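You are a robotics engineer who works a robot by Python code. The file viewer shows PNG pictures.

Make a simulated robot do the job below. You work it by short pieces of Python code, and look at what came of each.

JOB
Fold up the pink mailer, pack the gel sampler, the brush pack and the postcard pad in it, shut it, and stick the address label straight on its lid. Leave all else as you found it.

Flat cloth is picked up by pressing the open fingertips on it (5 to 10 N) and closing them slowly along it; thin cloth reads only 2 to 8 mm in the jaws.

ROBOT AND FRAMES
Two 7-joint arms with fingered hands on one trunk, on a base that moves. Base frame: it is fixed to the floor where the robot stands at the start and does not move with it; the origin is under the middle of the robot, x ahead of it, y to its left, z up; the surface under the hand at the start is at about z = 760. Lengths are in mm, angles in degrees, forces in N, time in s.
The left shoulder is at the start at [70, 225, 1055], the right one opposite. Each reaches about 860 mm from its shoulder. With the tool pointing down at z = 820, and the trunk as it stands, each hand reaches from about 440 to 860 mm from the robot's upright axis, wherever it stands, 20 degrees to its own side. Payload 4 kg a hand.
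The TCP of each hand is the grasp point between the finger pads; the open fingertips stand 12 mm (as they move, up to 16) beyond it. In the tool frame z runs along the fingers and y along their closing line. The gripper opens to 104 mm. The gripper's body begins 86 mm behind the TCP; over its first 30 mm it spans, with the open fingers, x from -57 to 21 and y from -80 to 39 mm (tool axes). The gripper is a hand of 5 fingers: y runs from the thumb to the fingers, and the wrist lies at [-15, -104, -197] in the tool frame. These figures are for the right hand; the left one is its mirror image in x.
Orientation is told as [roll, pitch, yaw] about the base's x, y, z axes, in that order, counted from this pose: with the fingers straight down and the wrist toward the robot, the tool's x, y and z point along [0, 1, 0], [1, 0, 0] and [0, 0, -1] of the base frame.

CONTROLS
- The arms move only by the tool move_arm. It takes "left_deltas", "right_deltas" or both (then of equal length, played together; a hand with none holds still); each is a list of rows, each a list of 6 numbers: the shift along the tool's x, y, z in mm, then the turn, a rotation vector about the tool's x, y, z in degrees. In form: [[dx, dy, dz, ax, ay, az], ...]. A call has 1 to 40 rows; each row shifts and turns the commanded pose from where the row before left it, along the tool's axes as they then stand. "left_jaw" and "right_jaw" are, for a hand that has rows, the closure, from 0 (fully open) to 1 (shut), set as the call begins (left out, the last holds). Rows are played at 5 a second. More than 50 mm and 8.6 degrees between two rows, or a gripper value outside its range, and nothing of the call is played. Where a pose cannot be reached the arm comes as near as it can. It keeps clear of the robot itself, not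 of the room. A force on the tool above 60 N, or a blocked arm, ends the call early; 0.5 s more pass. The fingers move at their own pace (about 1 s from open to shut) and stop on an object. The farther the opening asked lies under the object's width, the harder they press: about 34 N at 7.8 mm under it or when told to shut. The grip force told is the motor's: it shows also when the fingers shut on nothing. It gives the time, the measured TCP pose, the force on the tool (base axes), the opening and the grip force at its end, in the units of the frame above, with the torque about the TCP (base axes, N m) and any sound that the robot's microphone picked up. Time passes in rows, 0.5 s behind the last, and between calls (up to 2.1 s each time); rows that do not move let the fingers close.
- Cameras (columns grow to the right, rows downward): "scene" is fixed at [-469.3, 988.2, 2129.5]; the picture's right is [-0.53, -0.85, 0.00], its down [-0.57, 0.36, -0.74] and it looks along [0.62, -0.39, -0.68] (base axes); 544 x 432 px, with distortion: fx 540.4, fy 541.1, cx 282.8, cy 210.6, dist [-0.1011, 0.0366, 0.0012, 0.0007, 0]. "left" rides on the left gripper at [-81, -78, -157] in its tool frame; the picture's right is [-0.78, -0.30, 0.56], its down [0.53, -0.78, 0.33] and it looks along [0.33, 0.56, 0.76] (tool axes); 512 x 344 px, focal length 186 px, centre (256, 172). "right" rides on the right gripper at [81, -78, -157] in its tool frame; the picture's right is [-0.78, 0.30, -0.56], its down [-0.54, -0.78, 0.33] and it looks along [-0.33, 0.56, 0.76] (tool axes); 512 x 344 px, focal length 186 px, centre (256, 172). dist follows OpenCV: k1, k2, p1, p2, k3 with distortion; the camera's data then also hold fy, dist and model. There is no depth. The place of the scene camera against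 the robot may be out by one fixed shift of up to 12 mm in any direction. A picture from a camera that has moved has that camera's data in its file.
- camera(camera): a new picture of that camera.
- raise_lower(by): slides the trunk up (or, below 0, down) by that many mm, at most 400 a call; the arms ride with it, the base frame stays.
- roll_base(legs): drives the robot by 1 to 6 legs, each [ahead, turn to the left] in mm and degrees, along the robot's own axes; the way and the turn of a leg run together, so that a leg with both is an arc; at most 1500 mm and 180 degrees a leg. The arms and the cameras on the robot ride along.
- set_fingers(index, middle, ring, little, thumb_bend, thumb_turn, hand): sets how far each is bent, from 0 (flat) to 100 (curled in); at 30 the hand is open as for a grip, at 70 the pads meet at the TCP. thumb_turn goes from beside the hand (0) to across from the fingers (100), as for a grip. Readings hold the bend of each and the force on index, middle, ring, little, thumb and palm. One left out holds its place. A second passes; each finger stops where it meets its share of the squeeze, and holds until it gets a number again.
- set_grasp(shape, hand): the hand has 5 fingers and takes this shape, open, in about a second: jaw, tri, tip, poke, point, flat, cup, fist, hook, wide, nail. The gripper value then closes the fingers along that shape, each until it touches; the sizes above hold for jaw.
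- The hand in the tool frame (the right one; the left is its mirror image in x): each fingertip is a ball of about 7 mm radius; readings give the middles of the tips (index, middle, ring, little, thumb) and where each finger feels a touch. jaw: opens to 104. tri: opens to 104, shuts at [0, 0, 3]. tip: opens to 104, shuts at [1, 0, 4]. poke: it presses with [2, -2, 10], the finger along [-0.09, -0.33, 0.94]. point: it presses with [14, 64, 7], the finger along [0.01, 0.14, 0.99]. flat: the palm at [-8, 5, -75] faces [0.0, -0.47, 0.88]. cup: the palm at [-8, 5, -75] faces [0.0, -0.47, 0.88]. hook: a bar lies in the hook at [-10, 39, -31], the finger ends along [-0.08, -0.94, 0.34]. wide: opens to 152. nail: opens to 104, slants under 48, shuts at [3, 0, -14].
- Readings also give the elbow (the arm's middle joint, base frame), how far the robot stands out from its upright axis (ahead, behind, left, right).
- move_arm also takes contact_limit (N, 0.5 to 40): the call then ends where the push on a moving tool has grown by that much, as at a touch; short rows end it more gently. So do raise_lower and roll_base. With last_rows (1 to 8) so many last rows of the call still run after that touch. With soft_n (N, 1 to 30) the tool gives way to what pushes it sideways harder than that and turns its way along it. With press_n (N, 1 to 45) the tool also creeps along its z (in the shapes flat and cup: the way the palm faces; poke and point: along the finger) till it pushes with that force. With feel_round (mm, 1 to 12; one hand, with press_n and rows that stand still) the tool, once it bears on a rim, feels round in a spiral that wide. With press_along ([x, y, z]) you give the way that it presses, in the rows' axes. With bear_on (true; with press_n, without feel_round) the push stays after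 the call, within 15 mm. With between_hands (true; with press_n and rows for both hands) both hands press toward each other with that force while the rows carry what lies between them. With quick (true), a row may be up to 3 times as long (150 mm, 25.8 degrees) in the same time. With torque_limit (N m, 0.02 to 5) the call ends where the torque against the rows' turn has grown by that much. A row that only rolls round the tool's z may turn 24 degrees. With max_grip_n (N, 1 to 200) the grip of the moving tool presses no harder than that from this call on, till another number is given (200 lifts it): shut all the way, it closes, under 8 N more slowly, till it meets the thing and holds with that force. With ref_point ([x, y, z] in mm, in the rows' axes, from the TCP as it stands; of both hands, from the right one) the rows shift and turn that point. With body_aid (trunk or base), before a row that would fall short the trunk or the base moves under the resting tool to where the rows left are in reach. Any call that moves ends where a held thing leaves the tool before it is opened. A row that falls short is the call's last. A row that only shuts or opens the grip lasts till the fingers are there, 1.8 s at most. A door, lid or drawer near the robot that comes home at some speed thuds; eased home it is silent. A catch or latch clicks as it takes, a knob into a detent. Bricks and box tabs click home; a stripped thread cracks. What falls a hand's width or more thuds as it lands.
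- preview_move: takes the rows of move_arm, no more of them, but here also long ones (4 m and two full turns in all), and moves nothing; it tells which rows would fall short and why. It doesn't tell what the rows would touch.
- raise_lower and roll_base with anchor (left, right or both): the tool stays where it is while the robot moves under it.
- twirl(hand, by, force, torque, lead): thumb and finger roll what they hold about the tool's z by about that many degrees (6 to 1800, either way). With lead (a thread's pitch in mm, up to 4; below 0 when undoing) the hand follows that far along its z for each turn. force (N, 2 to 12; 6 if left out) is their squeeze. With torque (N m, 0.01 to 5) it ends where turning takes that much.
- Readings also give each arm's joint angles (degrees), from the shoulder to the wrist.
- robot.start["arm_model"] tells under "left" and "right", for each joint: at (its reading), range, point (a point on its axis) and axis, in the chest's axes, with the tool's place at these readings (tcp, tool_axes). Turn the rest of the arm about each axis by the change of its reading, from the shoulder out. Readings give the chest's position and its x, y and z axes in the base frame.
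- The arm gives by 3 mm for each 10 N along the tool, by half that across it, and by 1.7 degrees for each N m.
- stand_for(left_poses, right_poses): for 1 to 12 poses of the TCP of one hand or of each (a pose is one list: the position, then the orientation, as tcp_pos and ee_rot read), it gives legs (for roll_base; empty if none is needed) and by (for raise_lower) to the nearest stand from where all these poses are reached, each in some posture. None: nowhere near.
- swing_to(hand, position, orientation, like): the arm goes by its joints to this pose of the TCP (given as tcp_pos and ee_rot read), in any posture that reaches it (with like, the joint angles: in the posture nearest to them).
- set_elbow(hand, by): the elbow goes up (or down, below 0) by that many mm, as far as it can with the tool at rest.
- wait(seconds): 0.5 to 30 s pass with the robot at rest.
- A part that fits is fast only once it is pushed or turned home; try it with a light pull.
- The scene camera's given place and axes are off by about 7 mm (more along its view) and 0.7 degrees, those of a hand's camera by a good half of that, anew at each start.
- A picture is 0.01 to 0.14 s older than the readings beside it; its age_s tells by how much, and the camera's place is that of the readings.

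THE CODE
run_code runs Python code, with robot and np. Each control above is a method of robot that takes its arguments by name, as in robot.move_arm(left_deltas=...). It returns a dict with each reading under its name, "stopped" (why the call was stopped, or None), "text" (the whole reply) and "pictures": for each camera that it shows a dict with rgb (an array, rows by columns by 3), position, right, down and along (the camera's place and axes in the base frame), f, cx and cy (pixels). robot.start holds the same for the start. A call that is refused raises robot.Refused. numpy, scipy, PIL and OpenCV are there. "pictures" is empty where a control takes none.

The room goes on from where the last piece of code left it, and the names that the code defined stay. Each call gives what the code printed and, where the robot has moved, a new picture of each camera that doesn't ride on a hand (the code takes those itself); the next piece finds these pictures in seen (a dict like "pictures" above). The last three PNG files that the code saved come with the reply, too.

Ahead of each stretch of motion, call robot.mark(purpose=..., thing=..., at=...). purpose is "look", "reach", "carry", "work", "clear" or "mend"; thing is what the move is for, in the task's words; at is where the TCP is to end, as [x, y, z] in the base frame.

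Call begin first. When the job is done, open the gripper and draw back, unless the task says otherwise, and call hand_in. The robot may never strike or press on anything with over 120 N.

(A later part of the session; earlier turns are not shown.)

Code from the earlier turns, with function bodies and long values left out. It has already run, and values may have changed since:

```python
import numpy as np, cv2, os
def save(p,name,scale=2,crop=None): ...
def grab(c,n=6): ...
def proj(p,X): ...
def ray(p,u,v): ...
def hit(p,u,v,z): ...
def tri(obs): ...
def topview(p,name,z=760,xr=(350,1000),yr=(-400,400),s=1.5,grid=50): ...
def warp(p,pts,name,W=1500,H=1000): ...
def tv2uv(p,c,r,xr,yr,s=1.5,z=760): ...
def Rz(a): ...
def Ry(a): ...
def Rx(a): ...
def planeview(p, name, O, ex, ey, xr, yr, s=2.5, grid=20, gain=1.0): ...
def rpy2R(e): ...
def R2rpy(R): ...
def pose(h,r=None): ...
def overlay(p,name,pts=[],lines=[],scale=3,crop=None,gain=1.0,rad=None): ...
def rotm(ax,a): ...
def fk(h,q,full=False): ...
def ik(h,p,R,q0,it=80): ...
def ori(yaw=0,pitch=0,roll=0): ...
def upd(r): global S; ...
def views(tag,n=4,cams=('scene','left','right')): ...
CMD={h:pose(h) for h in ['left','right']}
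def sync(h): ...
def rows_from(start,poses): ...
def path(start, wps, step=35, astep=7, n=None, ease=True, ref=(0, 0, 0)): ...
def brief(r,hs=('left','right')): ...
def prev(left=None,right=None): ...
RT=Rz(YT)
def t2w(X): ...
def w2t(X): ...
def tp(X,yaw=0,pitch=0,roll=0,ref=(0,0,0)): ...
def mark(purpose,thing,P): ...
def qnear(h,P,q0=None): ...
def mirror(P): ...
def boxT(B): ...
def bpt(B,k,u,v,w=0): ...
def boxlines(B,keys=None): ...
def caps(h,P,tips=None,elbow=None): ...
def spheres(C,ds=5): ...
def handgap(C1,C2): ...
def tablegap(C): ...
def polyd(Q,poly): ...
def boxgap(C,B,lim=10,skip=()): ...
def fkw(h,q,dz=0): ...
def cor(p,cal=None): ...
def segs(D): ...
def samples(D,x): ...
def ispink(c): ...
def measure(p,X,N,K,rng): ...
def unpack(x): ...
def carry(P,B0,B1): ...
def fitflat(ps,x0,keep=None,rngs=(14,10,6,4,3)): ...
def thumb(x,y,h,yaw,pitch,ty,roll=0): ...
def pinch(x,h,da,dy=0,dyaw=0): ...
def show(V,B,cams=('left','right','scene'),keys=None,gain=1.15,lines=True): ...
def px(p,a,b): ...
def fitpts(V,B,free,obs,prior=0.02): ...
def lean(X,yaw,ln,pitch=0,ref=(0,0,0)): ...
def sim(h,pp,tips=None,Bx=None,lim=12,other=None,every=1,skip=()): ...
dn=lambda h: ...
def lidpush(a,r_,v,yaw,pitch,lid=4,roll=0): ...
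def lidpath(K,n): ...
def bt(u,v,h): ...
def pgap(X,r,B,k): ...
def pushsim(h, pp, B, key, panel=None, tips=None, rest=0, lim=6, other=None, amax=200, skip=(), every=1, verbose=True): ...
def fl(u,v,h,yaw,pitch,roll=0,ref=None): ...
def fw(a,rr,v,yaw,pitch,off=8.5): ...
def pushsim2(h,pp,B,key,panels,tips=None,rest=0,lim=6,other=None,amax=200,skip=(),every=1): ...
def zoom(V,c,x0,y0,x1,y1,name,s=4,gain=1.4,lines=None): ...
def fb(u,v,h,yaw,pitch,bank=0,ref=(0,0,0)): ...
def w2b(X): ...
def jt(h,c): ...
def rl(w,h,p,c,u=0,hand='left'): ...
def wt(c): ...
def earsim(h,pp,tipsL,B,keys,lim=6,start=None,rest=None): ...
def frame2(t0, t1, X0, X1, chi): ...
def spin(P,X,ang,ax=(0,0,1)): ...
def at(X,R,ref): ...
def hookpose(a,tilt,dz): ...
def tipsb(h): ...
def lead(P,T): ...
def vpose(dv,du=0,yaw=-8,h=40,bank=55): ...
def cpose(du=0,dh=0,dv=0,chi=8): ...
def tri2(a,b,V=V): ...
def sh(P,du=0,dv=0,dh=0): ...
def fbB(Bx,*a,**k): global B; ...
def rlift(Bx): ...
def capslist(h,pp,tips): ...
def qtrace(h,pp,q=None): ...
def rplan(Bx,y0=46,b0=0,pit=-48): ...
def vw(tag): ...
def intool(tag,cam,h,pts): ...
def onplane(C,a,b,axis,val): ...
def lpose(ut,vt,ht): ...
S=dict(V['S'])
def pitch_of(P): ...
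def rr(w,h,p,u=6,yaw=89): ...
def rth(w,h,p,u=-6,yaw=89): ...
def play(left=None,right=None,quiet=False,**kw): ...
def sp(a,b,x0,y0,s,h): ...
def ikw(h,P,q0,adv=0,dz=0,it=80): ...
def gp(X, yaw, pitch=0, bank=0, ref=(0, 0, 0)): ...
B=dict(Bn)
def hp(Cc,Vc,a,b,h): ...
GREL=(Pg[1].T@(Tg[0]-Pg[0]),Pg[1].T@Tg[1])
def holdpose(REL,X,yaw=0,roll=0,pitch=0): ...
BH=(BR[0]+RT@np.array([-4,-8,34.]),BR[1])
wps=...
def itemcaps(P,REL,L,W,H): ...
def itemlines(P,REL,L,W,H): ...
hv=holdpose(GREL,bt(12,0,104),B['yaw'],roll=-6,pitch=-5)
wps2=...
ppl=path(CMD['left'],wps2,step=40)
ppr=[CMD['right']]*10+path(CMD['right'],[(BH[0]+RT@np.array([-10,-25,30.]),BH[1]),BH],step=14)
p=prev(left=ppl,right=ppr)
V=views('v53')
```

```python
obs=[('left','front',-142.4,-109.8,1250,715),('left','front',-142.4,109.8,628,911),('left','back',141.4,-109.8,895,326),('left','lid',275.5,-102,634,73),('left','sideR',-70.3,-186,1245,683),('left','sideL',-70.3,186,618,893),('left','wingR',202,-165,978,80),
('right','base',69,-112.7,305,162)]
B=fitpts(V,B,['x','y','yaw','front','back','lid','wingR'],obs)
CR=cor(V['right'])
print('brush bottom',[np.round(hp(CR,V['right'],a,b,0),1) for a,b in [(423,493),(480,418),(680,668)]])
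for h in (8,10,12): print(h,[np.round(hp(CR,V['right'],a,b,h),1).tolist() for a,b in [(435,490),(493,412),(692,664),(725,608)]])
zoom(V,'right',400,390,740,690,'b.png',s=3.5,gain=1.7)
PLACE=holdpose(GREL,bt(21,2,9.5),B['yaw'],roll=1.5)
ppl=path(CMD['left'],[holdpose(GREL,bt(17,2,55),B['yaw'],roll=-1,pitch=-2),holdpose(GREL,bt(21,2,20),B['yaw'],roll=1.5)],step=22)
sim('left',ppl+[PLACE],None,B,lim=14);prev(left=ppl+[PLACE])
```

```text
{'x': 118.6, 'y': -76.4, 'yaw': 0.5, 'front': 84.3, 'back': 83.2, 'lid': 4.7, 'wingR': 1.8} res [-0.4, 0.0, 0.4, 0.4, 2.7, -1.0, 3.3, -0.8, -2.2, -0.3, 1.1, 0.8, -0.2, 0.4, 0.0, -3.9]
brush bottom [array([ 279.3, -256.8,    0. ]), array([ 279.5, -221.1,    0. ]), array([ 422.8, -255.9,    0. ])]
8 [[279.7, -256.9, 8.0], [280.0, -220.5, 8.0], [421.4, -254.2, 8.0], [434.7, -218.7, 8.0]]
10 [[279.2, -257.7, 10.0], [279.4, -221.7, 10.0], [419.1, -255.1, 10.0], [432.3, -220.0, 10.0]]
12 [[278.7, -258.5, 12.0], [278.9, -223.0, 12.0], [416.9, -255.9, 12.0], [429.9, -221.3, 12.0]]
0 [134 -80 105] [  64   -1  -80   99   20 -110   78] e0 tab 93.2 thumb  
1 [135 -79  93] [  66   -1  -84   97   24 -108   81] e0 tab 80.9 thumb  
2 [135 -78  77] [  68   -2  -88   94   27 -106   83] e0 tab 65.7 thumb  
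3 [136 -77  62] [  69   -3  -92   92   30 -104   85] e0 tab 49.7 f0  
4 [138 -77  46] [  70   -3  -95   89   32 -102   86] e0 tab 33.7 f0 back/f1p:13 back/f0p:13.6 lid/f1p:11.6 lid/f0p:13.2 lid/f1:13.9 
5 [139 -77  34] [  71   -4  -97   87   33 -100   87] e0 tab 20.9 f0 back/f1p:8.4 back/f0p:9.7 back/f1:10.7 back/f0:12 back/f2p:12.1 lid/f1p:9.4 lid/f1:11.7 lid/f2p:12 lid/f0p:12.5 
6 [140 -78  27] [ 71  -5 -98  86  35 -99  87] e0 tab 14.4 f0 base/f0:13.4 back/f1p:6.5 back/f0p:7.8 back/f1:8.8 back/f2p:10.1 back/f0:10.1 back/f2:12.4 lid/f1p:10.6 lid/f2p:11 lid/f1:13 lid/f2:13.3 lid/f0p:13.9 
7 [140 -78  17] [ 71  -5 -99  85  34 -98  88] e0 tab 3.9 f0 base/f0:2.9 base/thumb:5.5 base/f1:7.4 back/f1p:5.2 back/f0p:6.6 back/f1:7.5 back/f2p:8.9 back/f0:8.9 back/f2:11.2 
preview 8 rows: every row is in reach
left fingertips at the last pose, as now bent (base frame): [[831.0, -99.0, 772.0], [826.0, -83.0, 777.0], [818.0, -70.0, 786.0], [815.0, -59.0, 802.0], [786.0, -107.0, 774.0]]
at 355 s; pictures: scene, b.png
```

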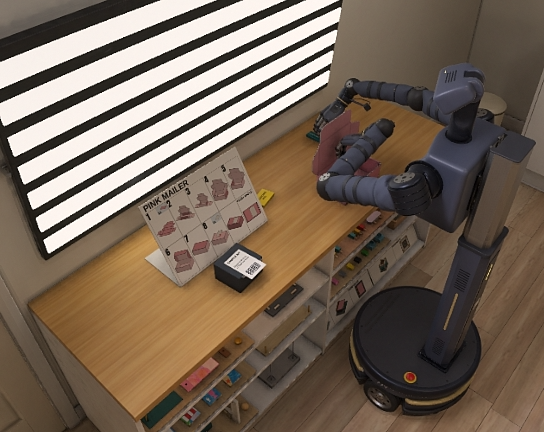

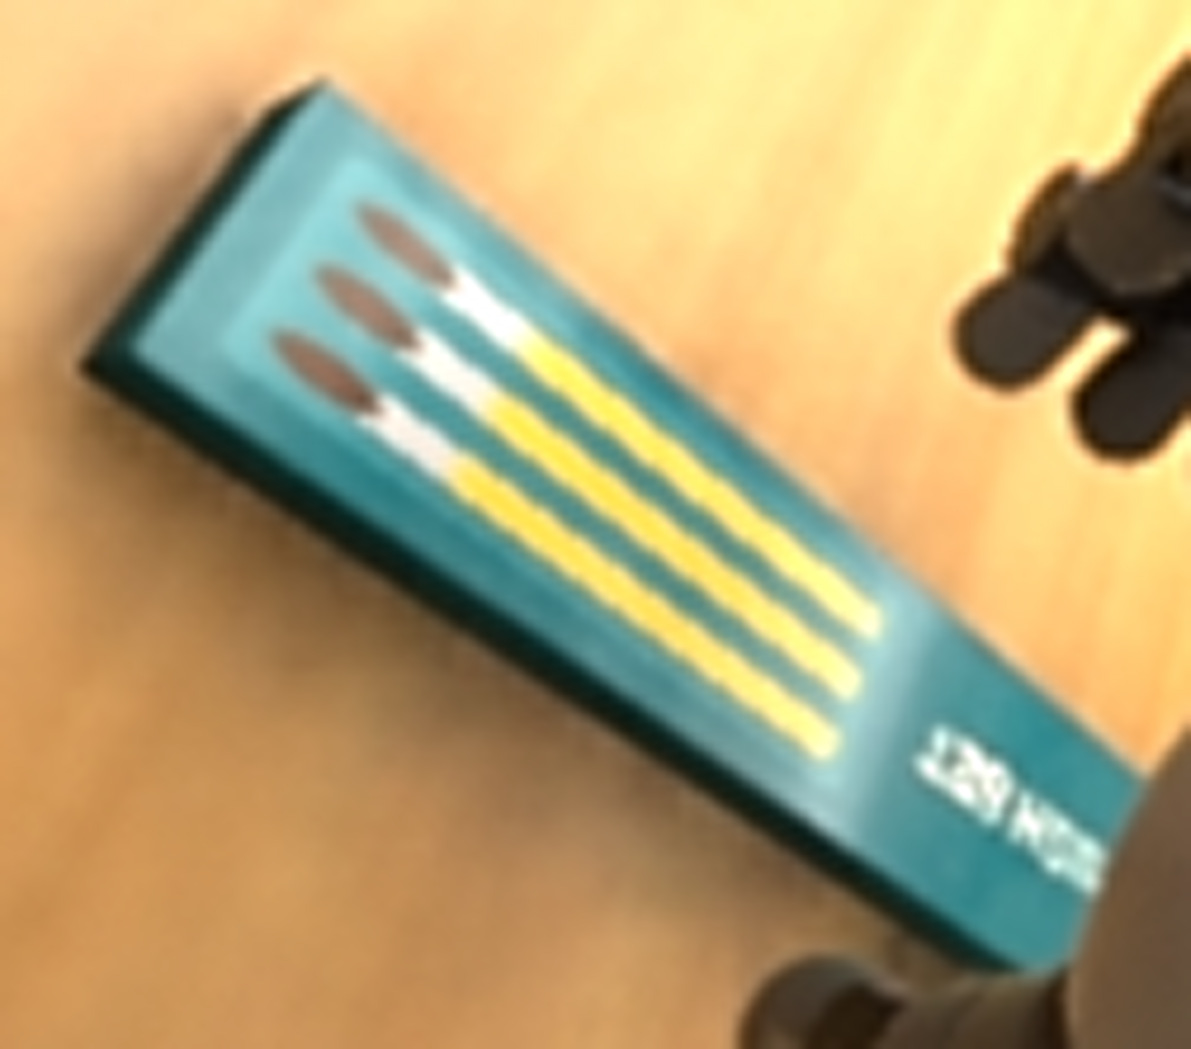

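```python
mark('carry','gel sampler',PLACE)
PD=holdpose(GREL,bt(21.5,2,7.5),B['yaw'],roll=1.5)
pp=path(CMD['left'],[holdpose(GREL,bt(17,2,55),B['yaw'],roll=-1,pitch=-2),holdpose(GREL,bt(21.5,2,17),B['yaw'],roll=1.5)],step=22)
pp+=path(pp[-1],[PD],n=3,ease=False)
r=play(left=pp+[PD])
print(tipsb('left'))
V=views('v54',cams=('left',));V['left']['disp']=(0,0,2.7)
overlay(cor(V['left']),'a.png',lines=itemlines(pose('left'),GREL,140,35,14)+boxlines(B),scale=2.7)
```

```text
t 356.9 stopped None
  left tcp [ 810.3 -100.5  778.6] T [140.1 -79.5  18.3] err [-0.8 -1.8  3.5] 0.4 F [ 1.  -0.   2.8] w 28.2 ff [7.9, 4.9, 5.9, 0.1, 14.2, 0.0] q [64, -4, -92, 85, 26, -102, 81]
  right tcp [1066.6 -196.1  809.7] T [ 356.6 -246.6   49.4] err [-1.4  0.1  3. ] 0.3 F [-0.2 -0.   0.2] w 61.7 ff [0.0, 0.1, 0.1, 0.1, 0.0, 0.0] q [76, 29, -86, 32, -52, 67, 74]
   left_touch [[-7.6, 17.2, 4.2], [10.7, 17.7, 4.7], [27.2, 16.1, 5.9], None, [-0.4, -18.9, 2.8]]
   left joints allow a turn about the tool's z of [150.0, -40.0]
[[42.7, -9.2, 12.8], [42.7, 9.1, 17.2], [37.9, 22.8, 26.9], [39.1, 34.7, 42.7], [-2.4, -3.0, 15.0]]
at 357 s; pictures: scene, a.png
```

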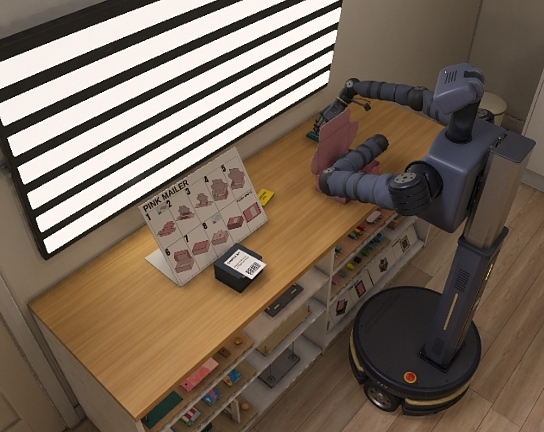

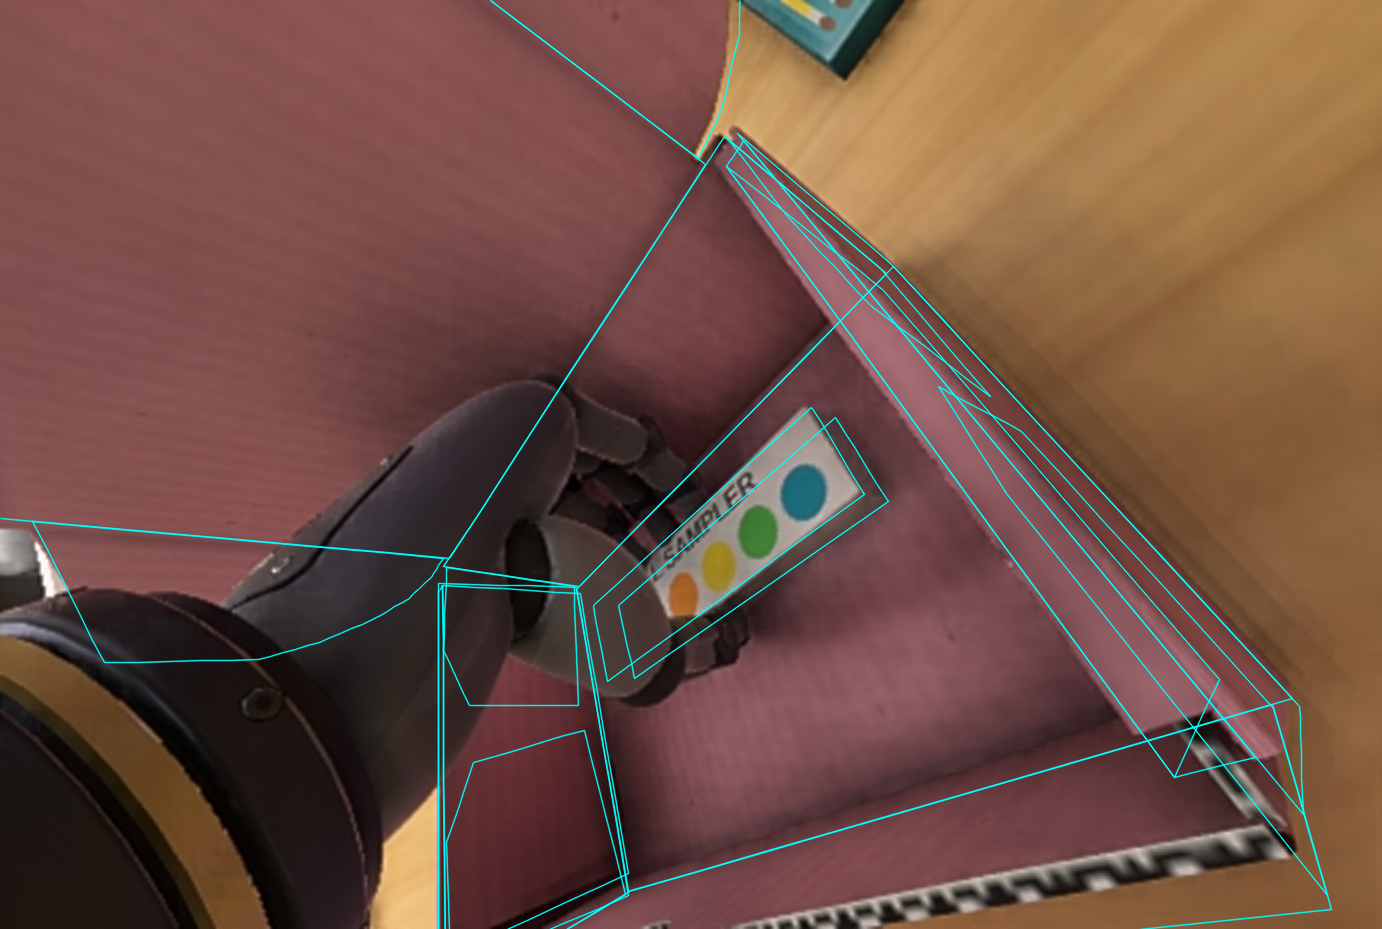

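```python
B['x']+=1.5
Pl=pose('left')
e1=sh(spin(Pl,Pl[0],-7,RT[:,0]),-9,0,92)
PAD=gp((306.5,212,12.5),14,0,0)
PH=(PAD[0]+RT@np.array([-6,-2,42.]),PAD[1])
e2=gp((108,60,120),3,-5,3);e3=gp((150,185,115),10,-3,0);e4=gp((262,205,95),14,-1,0)
ppl=[CMD['left']]*2+path(CMD['left'],[sh(Pl,-2,0,30),e1,e2,e3,e4,PH],step=36)
sim('left',ppl[2:],jt('left',0.5),B,lim=22,every=1)
BR=gp((362,-238.2,12.0),90.6,-2.5,-16.5)
ppr=[CMD['right']]*8+path(CMD['right'],[BR],step=8)
prev(left=ppl,right=ppr)
```

```text
0 [140 -79  28] [  66   -4  -93   86   28 -102   82] e0 tab 16.1 f0 base/f0:15.1 base/thumb:17 base/f1:19.4 back/f1p:3 back/f0p:5 back/f2p:5.2 back/f1:5.3 back/f0:7.3 back/f2:7.5 back/f3:14.9 back/f3p:16.3 lid/f2p:5.2 lid/f1p:5.5 lid/f2:7.5 lid/f1:7.8 lid/f0p:10 lid/f3p:11 lid/f0:12.3 lid/f3:13.3 
1 [138 -80  55] [  70   -4  -93   89   32 -104   84] e0 tab 43 f0 back/f1:13.6 back/f0:14.2 back/f0p:14.4 back/f1p:15.7 back/f2:16 back/f3:21.3 lid/f1p:7 lid/f2p:8.7 lid/f1:9.3 lid/f0p:9.4 lid/f2:11 lid/f0:11.7 lid/f3p:14.6 lid/f3:16.9 
2 [134 -80  95] [  76   -2  -91   94   38 -104   88] e0 tab 83.4 f0 lid/f1p:11.8 lid/f2p:13.4 lid/f1:14.1 lid/f0p:14.2 lid/f2:15.7 lid/f0:16.5 lid/f3p:19.2 lid/f3:21.5 
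3 [129 -78 112] [  80    0  -92   98   42 -102   92] e0 tab 100.7 f0 lid/f1p:17.4 lid/f2p:19.1 lid/f1:19.7 lid/f0p:19.8 lid/f2:21.4 
4 [120 -56 115] [  83    4  -95  105   45 -101   97] e0 tab 104.5 thumb  
5 [111 -19 118] [ 86  11 -98 114  45 -99 102] e0 tab 106.5 thumb  
6 [105  23 120] [  88   19 -101  122   44  -97  105] e0 tab 107.4 thumb  
7 [108  60 120] [  89   26 -102  127   41  -94  104] e0 tab 107.4 thumb wingL/f2p:19.6 wingL/f1p:20.4 wingL/f2:21.9 
8 [118  93 120] [  89   33 -102  128   41  -91  102] e0 tab 107.2 thumb wingL/f0p:8 wingL/f0:10.3 wingL/f1p:15.9 wingL/f1:18.2 
9 [130 128 119] [  88   40 -101  128   40  -88   98] e0 tab 106.5 thumb  
10 [141 160 117] [ 86  46 -99 127  40 -84  95] e0 tab 105.2 thumb  
11 [150 185 115] [ 84  50 -97 126  40 -82  92] e0 tab 103.5 thumb  
12 [171 198 112] [ 83  51 -95 122  41 -80  88] e0 tab 100.9 thumb  
13 [208 202 107] [ 82  48 -93 113  42 -77  84] e0 tab 96.2 thumb  
14 [247 204 100] [ 80  44 -91 104  43 -75  80] e0 tab 89.2 thumb  
15 [274 207  87] [ 78  41 -90  96  44 -72  77] e0 tab 76.4 f1  
16 [292 209  66] [ 76  39 -89  90  43 -69  74] e0 tab 55.4 f1  
17 [301 210  54] [ 74  38 -88  87  42 -68  73] e0 tab 43.3 f1  
preview 20 rows: every row is in reach
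left fingertips at the last pose, as now bent (base frame): [[899.0, 227.0, 812.0], [890.0, 242.0, 812.0], [878.0, 255.0, 816.0], [871.0, 268.0, 828.0], [858.0, 208.0, 813.0]]
right fingertips at the last pose, as now bent (base frame): [[1051.0, -153.0, 770.0], [1067.0, -146.0, 775.0], [1082.0, -142.0, 783.0], [1091.0, -136.0, 800.0], [1082.0, -225.0, 770.0]]
at 357 s; pictures: scene
```

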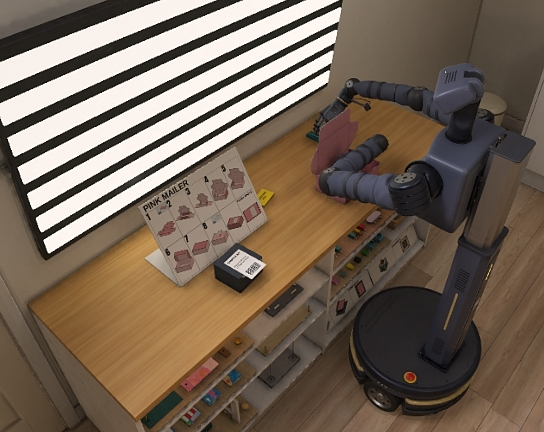

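```python
e2=gp((96,70,120),3,-5,3);e3=gp((138,190,115),10,-3,0)
ppl=[CMD['left']]*2+path(CMD['left'],[sh(Pl,-2,0,30),e1,e2,e3,e4,PH],step=36)
ppr=[CMD['right']]*10+path(CMD['right'],[BR],step=7)
mark('clear','gel sampler',e1)
r=play(left=ppl[:7],left_jaw=0.57,quiet=True)
mark('reach','brush pack',BR)
r=play(left=ppl[7:],right=ppr[6:],left_jaw=0.25)
print([np.round(w2t(pose('right')[0]+pose('right')[1]@np.array(t)),1).tolist() for t in S['right_fingertips']])
V=views('v55');show(V,B,lines=False)
```

```text
t 362.9 stopped None
  left tcp [878.4 223.4 814.8] T [300.9 209.8  54.5] err [ 0.4 -0.2  0. ] 0.4 F [-0.3  0.9  0. ] w 78.2 ff [0.1, 0.0, 0.0, 0.0, 0.1, 0.1] q [74, 38, -87, 87, 42, -68, 72]
  right tcp [1068.5 -187.3  774.5] T [ 361.  -238.7   14.2] err [-1.  -0.5  2.2] 0.4 F [-0.3 -0.   0.6] w 61.7 ff [0.1, 0.1, 0.0, 0.0, 0.0, 0.0] q [73, 24, -84, 23, -51, 67, 68]
   left joints allow a turn about the tool's z of [120.0, -100.0]
   right joints allow a turn about the tool's z of [50.0, 0.0]
[[353.9, -201.1, 10.7], [371.7, -199.4, 14.9], [387.0, -199.0, 23.1], [397.1, -197.3, 39.9], [363.2, -278.4, 8.8]]
at 363 s; pictures: scene, a.png, b.png, c.png
```

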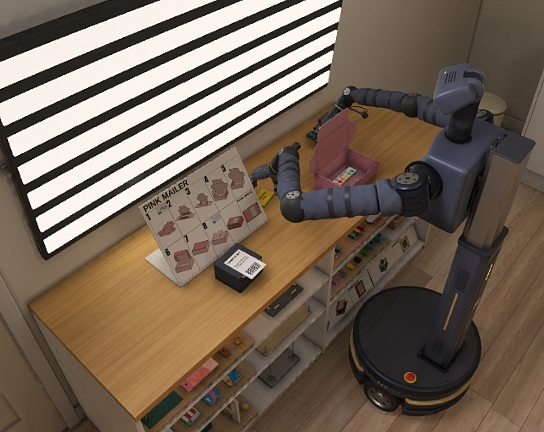

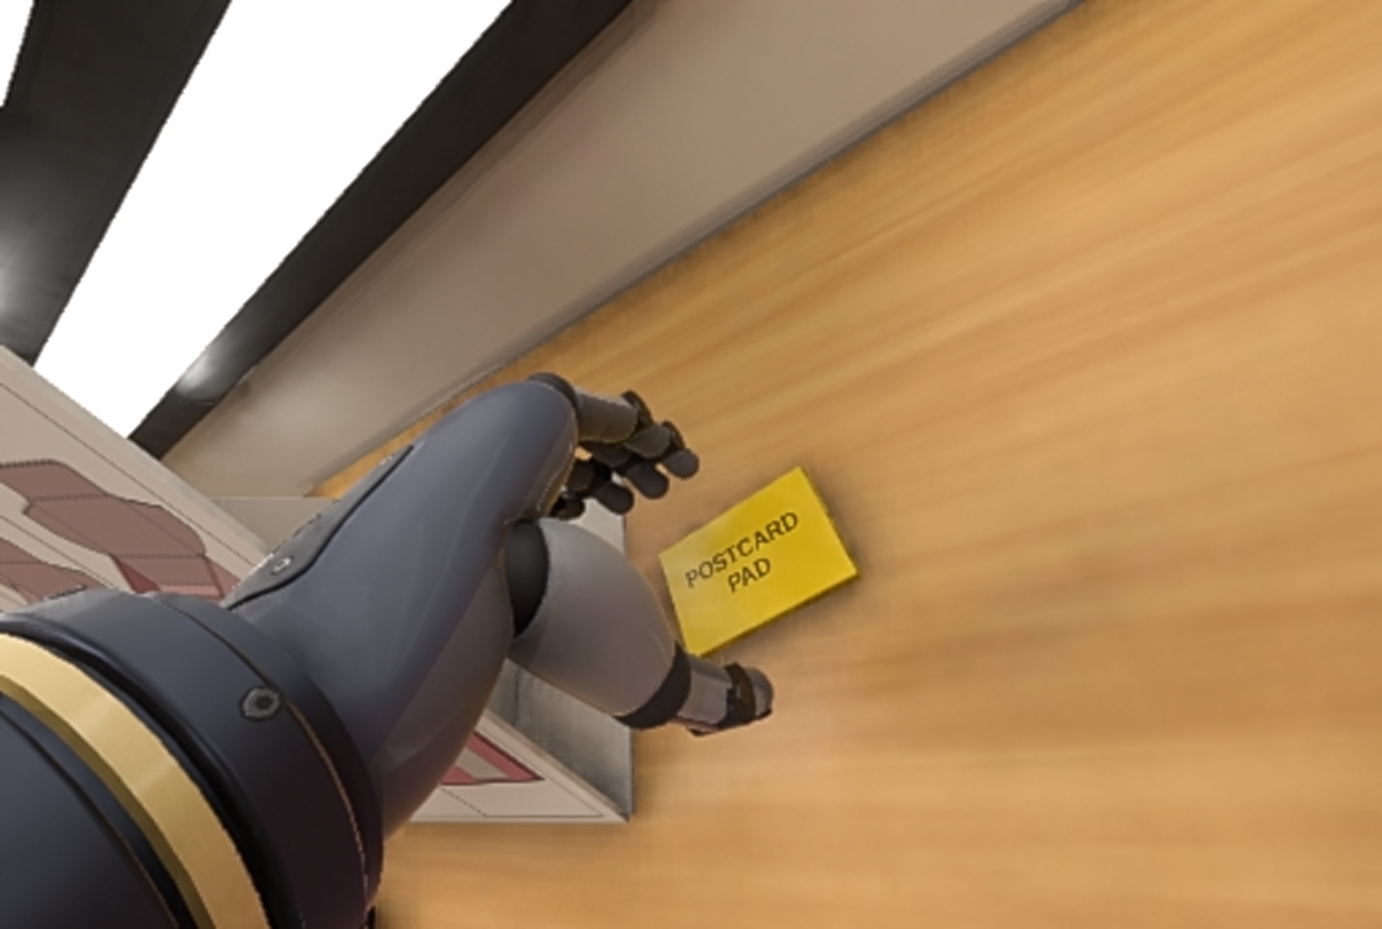

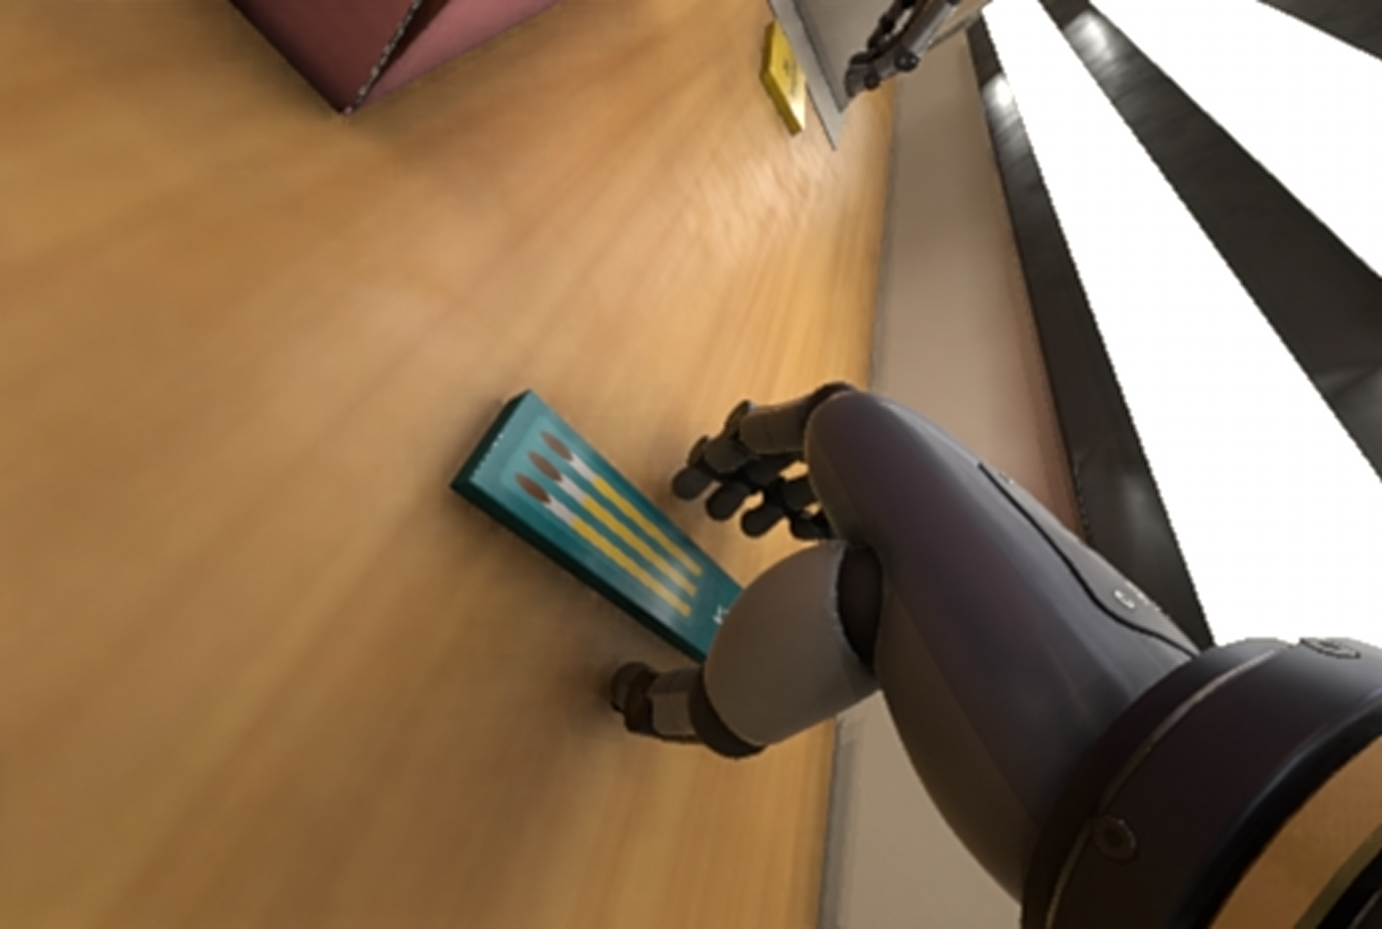

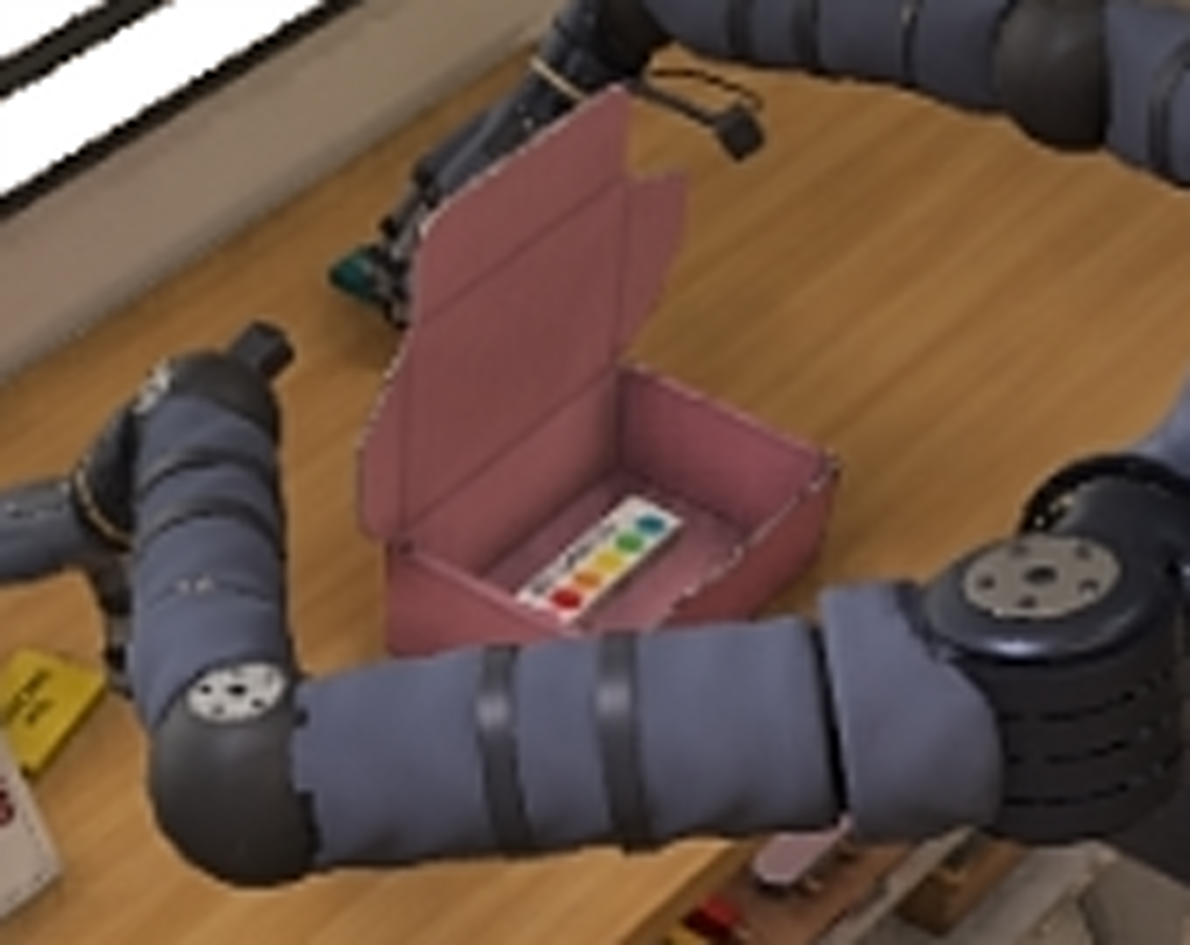

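```python
CL=cor(V['left'])
for h in (6,8,10): 
    G=np.array([hp(CL,V['left'],a,b,h) for a,b in [(800,468),(855,573),(696,657),(660,554)]]);print(h,np.round(G,1).tolist(),np.round(np.linalg.norm(G-np.roll(G,1,0),axis=1),1),np.round(G.mean(0),1))
zoom(V,'left',640,450,880,680,'a.png',s=4.5,gain=1.1)
BR2=gp((362.5,-238.2,9.3),90.6,-1.5,-16.5)
mark('reach','brush pack',BR2)
r=play(right=[BR2]*2,quiet=True);brief(r,('right',))
r=play(right=[BR2]*6,right_jaw=1.0,max_grip_n=15)
print([np.round(w2t(pose('right')[0]+pose('right')[1]@np.array(t)),1).tolist() for t in S['right_fingertips']])
V2=views('v56',cams=('right',));V2['right']['disp']=(0,0,2.7);zoom(V2,'right',400,350,900,750,'b.png',s=2.5,gain=1.5)
```

```text
6 [[345.5, 179.5, 6.0], [292.9, 167.0, 6.0], [272.9, 246.8, 6.0], [325.9, 262.6, 6.0]] [85.3 54.1 82.3 55.3] [309.3 214.    6. ]
8 [[344.5, 178.9, 8.0], [292.4, 166.5, 8.0], [272.6, 245.5, 8.0], [325.1, 261.1, 8.0]] [84.5 53.5 81.5 54.8] [308.7 213.    8. ]
10 [[343.5, 178.3, 10.0], [291.9, 166.0, 10.0], [272.3, 244.2, 10.0], [324.3, 259.7, 10.0]] [83.6 53.  80.7 54.3] [308. 212.  10.]
t 363.5 stopped None
  right tcp [1068.1 -186.3  772.3] T [ 361.  -237.7   12. ] err [-1.5  0.5  2.7] 0.5 F [-0.  -0.4  1.3] w 62.0 ff [0.0, 0.1, 0.1, 0.1, 1.2, 0.0] q [73, 24, -85, 25, -52, 65, 69]
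   right_touch [None, None, None, None, [3.6, -44.2, 11.3]]
   right joints allow a turn about the tool's z of [50.0, 0.0]
t 365.4 stopped None
  left tcp [878.2 222.1 816.6] T [300.3 208.6  56.3] err [-0.2 -1.4  1.8] 0.4 F [-0.8 -0.2 -0.9] w 78.2 ff [0.0, 0.0, 0.0, 0.0, 0.1, 0.0] q [74, 38, -87, 87, 42, -68, 73]
  right tcp [1069.  -185.2  774. ] T [ 362.1 -236.9   13.7] err [-0.4  1.3  4.4] 0.6 F [-0.7  1.7  4.9] w 31.4 ff [4.8, 0.1, 0.1, 0.1, 0.4, 0.1] q [73, 24, -85, 25, -51, 65, 69]
   left_mean force [0.06, 0.21, -0.01]
   right_mean force [-0.24, 0.67, 2.66]
   right_touch [[8.5, 21.8, 12.2], None, None, None, [-0.7, -22.0, 3.9]]
   right joints allow a turn about the tool's z of [50.0, 0.0]
[[357.5, -215.6, 7.8], [373.8, -214.2, 13.5], [389.2, -228.0, 22.6], [399.5, -223.7, 38.2], [364.8, -264.9, 11.2]]
at 365 s; pictures: scene, a.png, b.png
```

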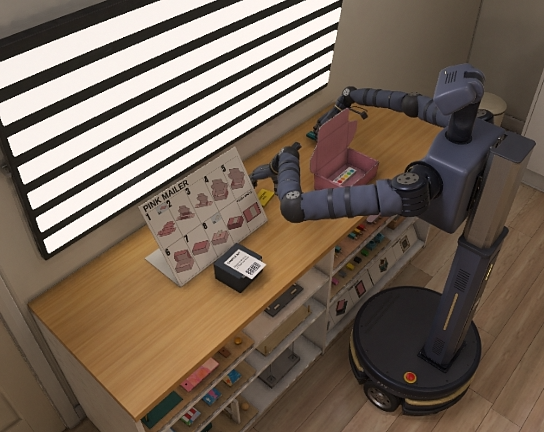

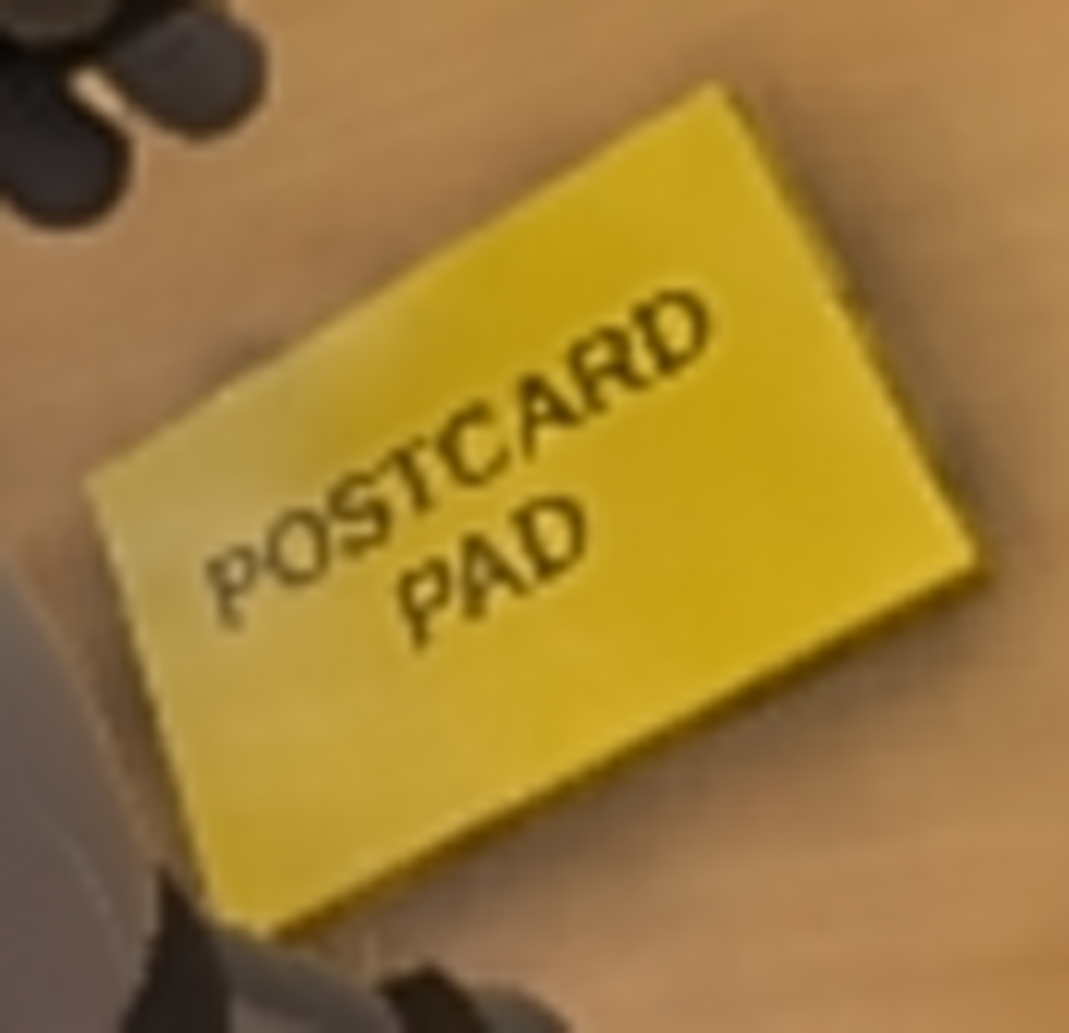

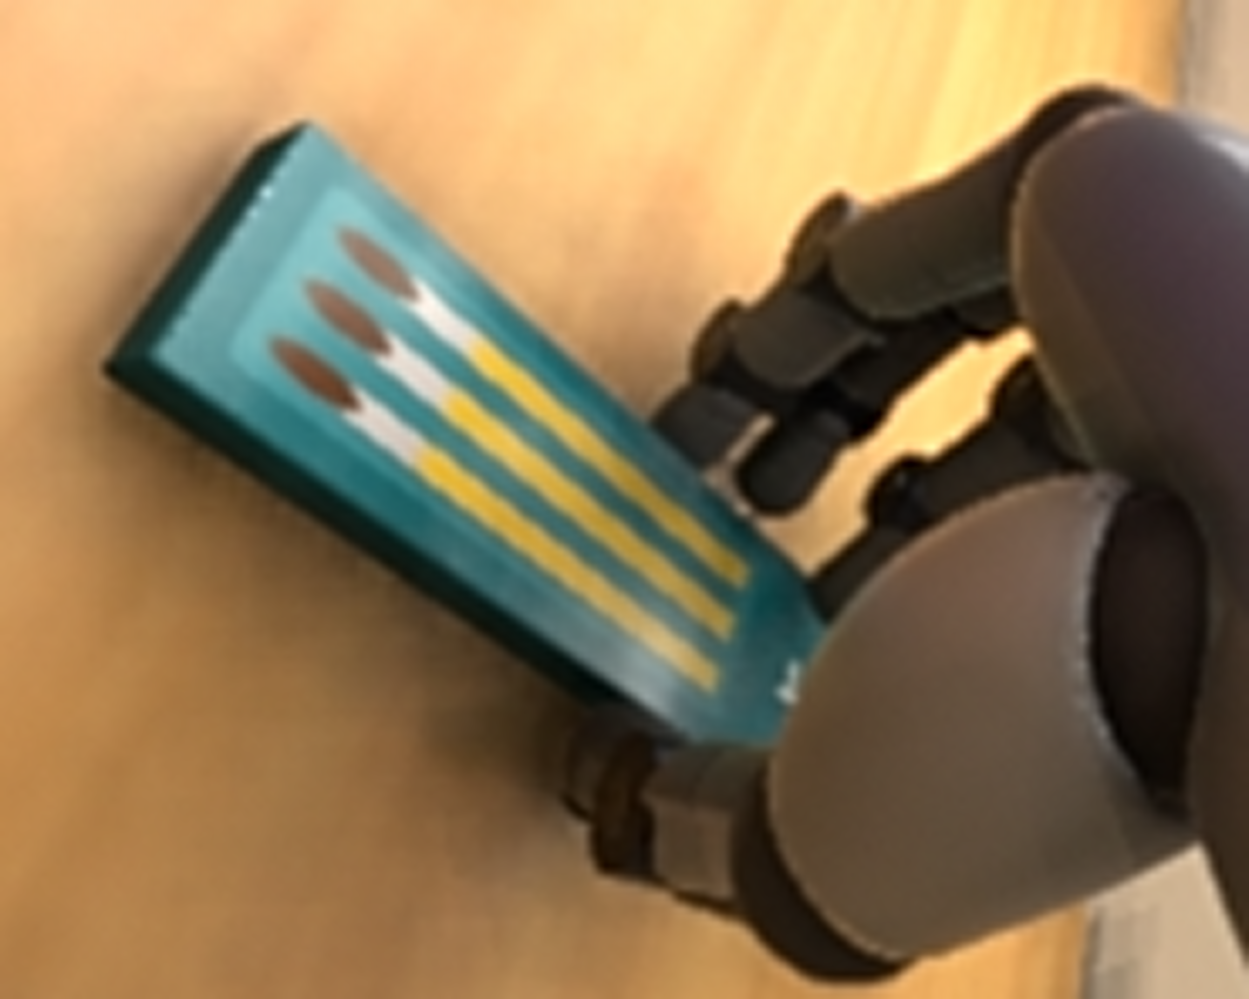

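```python
Pr=pose('right');Xi=Pr[0]+Pr[1]@np.array(S['right_fingertips'][0])
BR3=spin(CMD['right'],Xi,-3.5,CMD['right'][1][:,0]);BR3=(BR3[0]+np.array([0,0,1.2]),BR3[1])
print(np.round(w2t(BR3[0]+BR3[1]@np.array(S['right_fingertips'][4])),1),np.round(w2t(CMD['right'][0]+CMD['right'][1]@np.array(S['right_fingertips'][4])),1))
r=play(right=[BR3]*4)
print([np.round(w2t(pose('right')[0]+pose('right')[1]@np.array(t)),1).tolist() for t in S['right_fingertips']])
V2=views('v57',cams=('right',));V2['right']['disp']=(0,0,2.7);zoom(V2,'right',400,350,900,750,'b.png',s=2.5,gain=1.5)
```

```text
[ 366.  -265.9    5.2] [ 365.2 -266.2    6.9]
t 366.4 stopped None
  left tcp [876.4 221.6 814.7] T [298.5 208.7  54.4] err [-2.  -1.3 -0.1] 0.4 F [-0.3 -0.1  0.6] w 78.2 ff [0.0, 0.0, 0.1, 0.0, 0.0, 0.0] q [74, 38, -87, 87, 42, -68, 73]
  right tcp [1069.4 -187.4  774.8] T [ 361.9 -239.1   14.5] err [-1.  -0.9  5.3] 0.4 F [-1.5 -1.2  5.9] w 27.6 ff [9.8, 4.3, 0.0, 0.1, 19.5, 0.1] q [73, 19, -82, 12, -49, 72, 62]
   left_mean force [0.27, 0.02, -0.18]
   right_mean force [-1.16, -1.52, 5.46]
   right_touch [[4.8, 16.2, 4.5], [-10.9, 16.2, 5.1], None, None, [-0.4, -21.7, 6.8]]
   right joints allow a turn about the tool's z of [50.0, 0.0]
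[[357.4, -218.3, 11.3], [372.0, -219.6, 16.3], [387.8, -226.6, 23.7], [397.8, -223.6, 39.1], [365.1, -263.2, 9.9]]
at 366 s; pictures: scene, b.png
```

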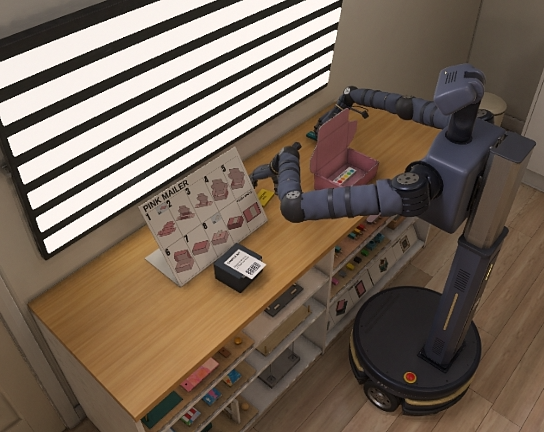

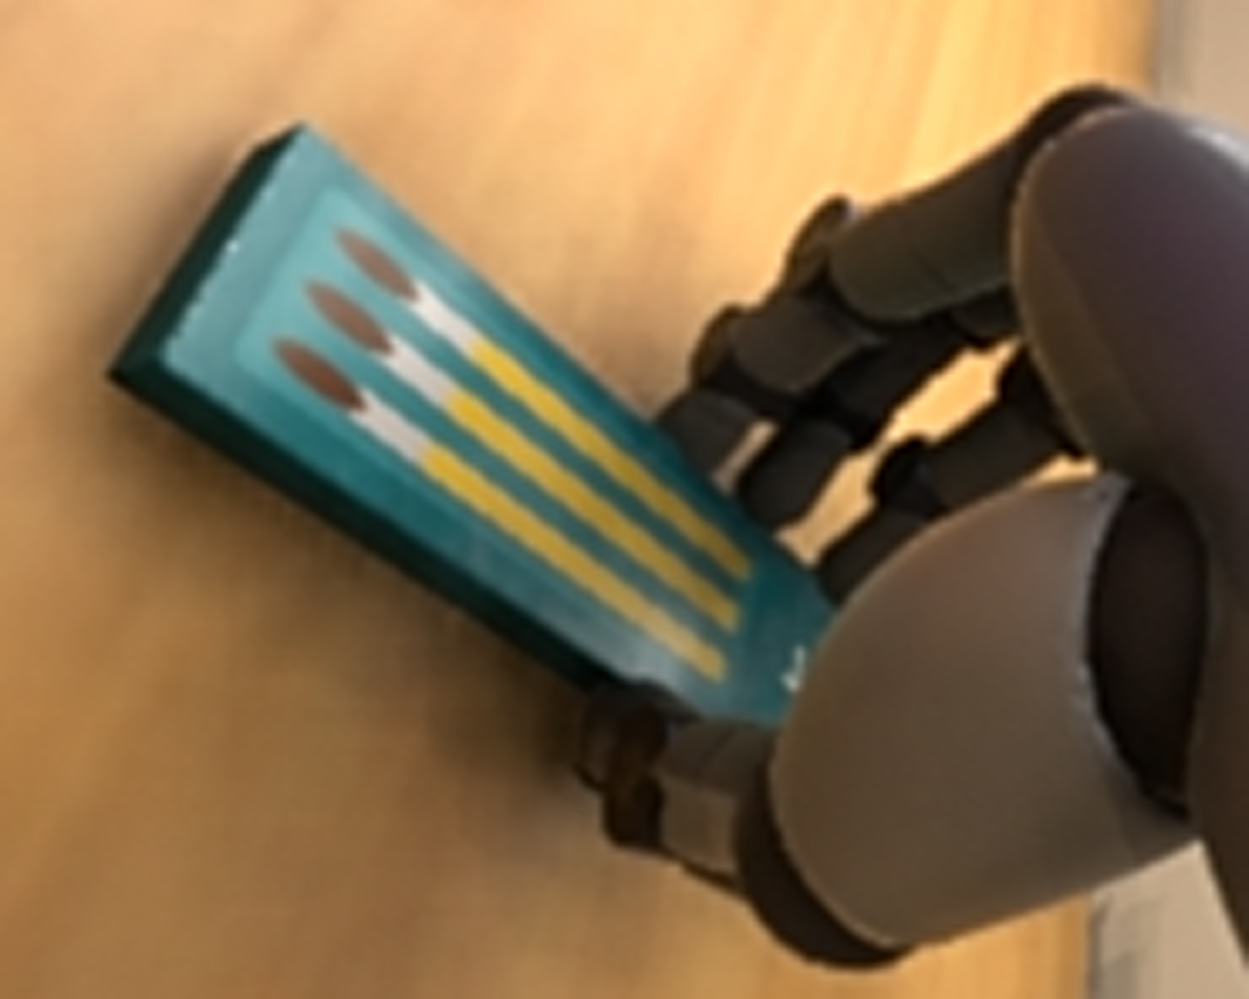

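```python
Pr=pose('right');Tb=(t2w([364.4,-238.3,6.0]),RT@Rz(90.6))
BREL=(Pr[1].T@(Tb[0]-Pr[0]),Pr[1].T@Tb[1])
b1=holdpose(BREL,(350,-254,52),88)
PAD=gp((308.3,211,11.2),14.3,-0.5,0)
mark('carry','brush pack',b1)
r=play(right=path(CMD['right'],[holdpose(BREL,(362,-240,16),90.6),b1],step=11),left=path(CMD['left'],[PAD],step=9))
print([np.round(w2t(pose('left')[0]+pose('left')[1]@np.array(t)),1).tolist() for t in S['left_fingertips']])
V=views('v58');show(V,B,cams=('left','right'),lines=False)
overlay(cor(V['right']),'b.png',lines=itemlines(pose('right'),BREL,170,36,10),scale=2.7,gain=1.2)
```

```text
t 368.5 stopped None
  left tcp [885. 226. 772.] T [308.  210.3  11.7] err [-0.3 -0.7  0.5] 0.2 F [ 0.3  0.9 -0.6] w 78.2 ff [0.0, 0.0, 0.0, 0.1, 0.1, 0.1] q [70, 35, -89, 82, 38, -63, 74]
  right tcp [1060.5 -206.8  822.8] T [ 347.6 -255.    62.5] err [ 0.2 -0.3  2. ] 0.4 F [ 0.2 -0.2 -0.2] w 25.1 ff [8.2, 2.1, 0.0, 0.1, 9.7, 0.0] q [75, 36, -84, 42, -52, 64, 77]
   right_touch [[6.3, 17.1, 5.3], [-8.7, 16.9, 8.9], None, None, [-0.7, -18.8, 4.4]]
   left joints allow a turn about the tool's z of [110.0, -90.0]
   right joints allow a turn about the tool's z of [50.0, -20.0]
[[354.0, 216.2, 8.1], [349.1, 231.3, 8.0], [346.0, 248.3, 12.5], [344.3, 263.3, 26.2], [262.7, 197.7, 7.7]]
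at 368 s; pictures: scene, a.png, b.png
```

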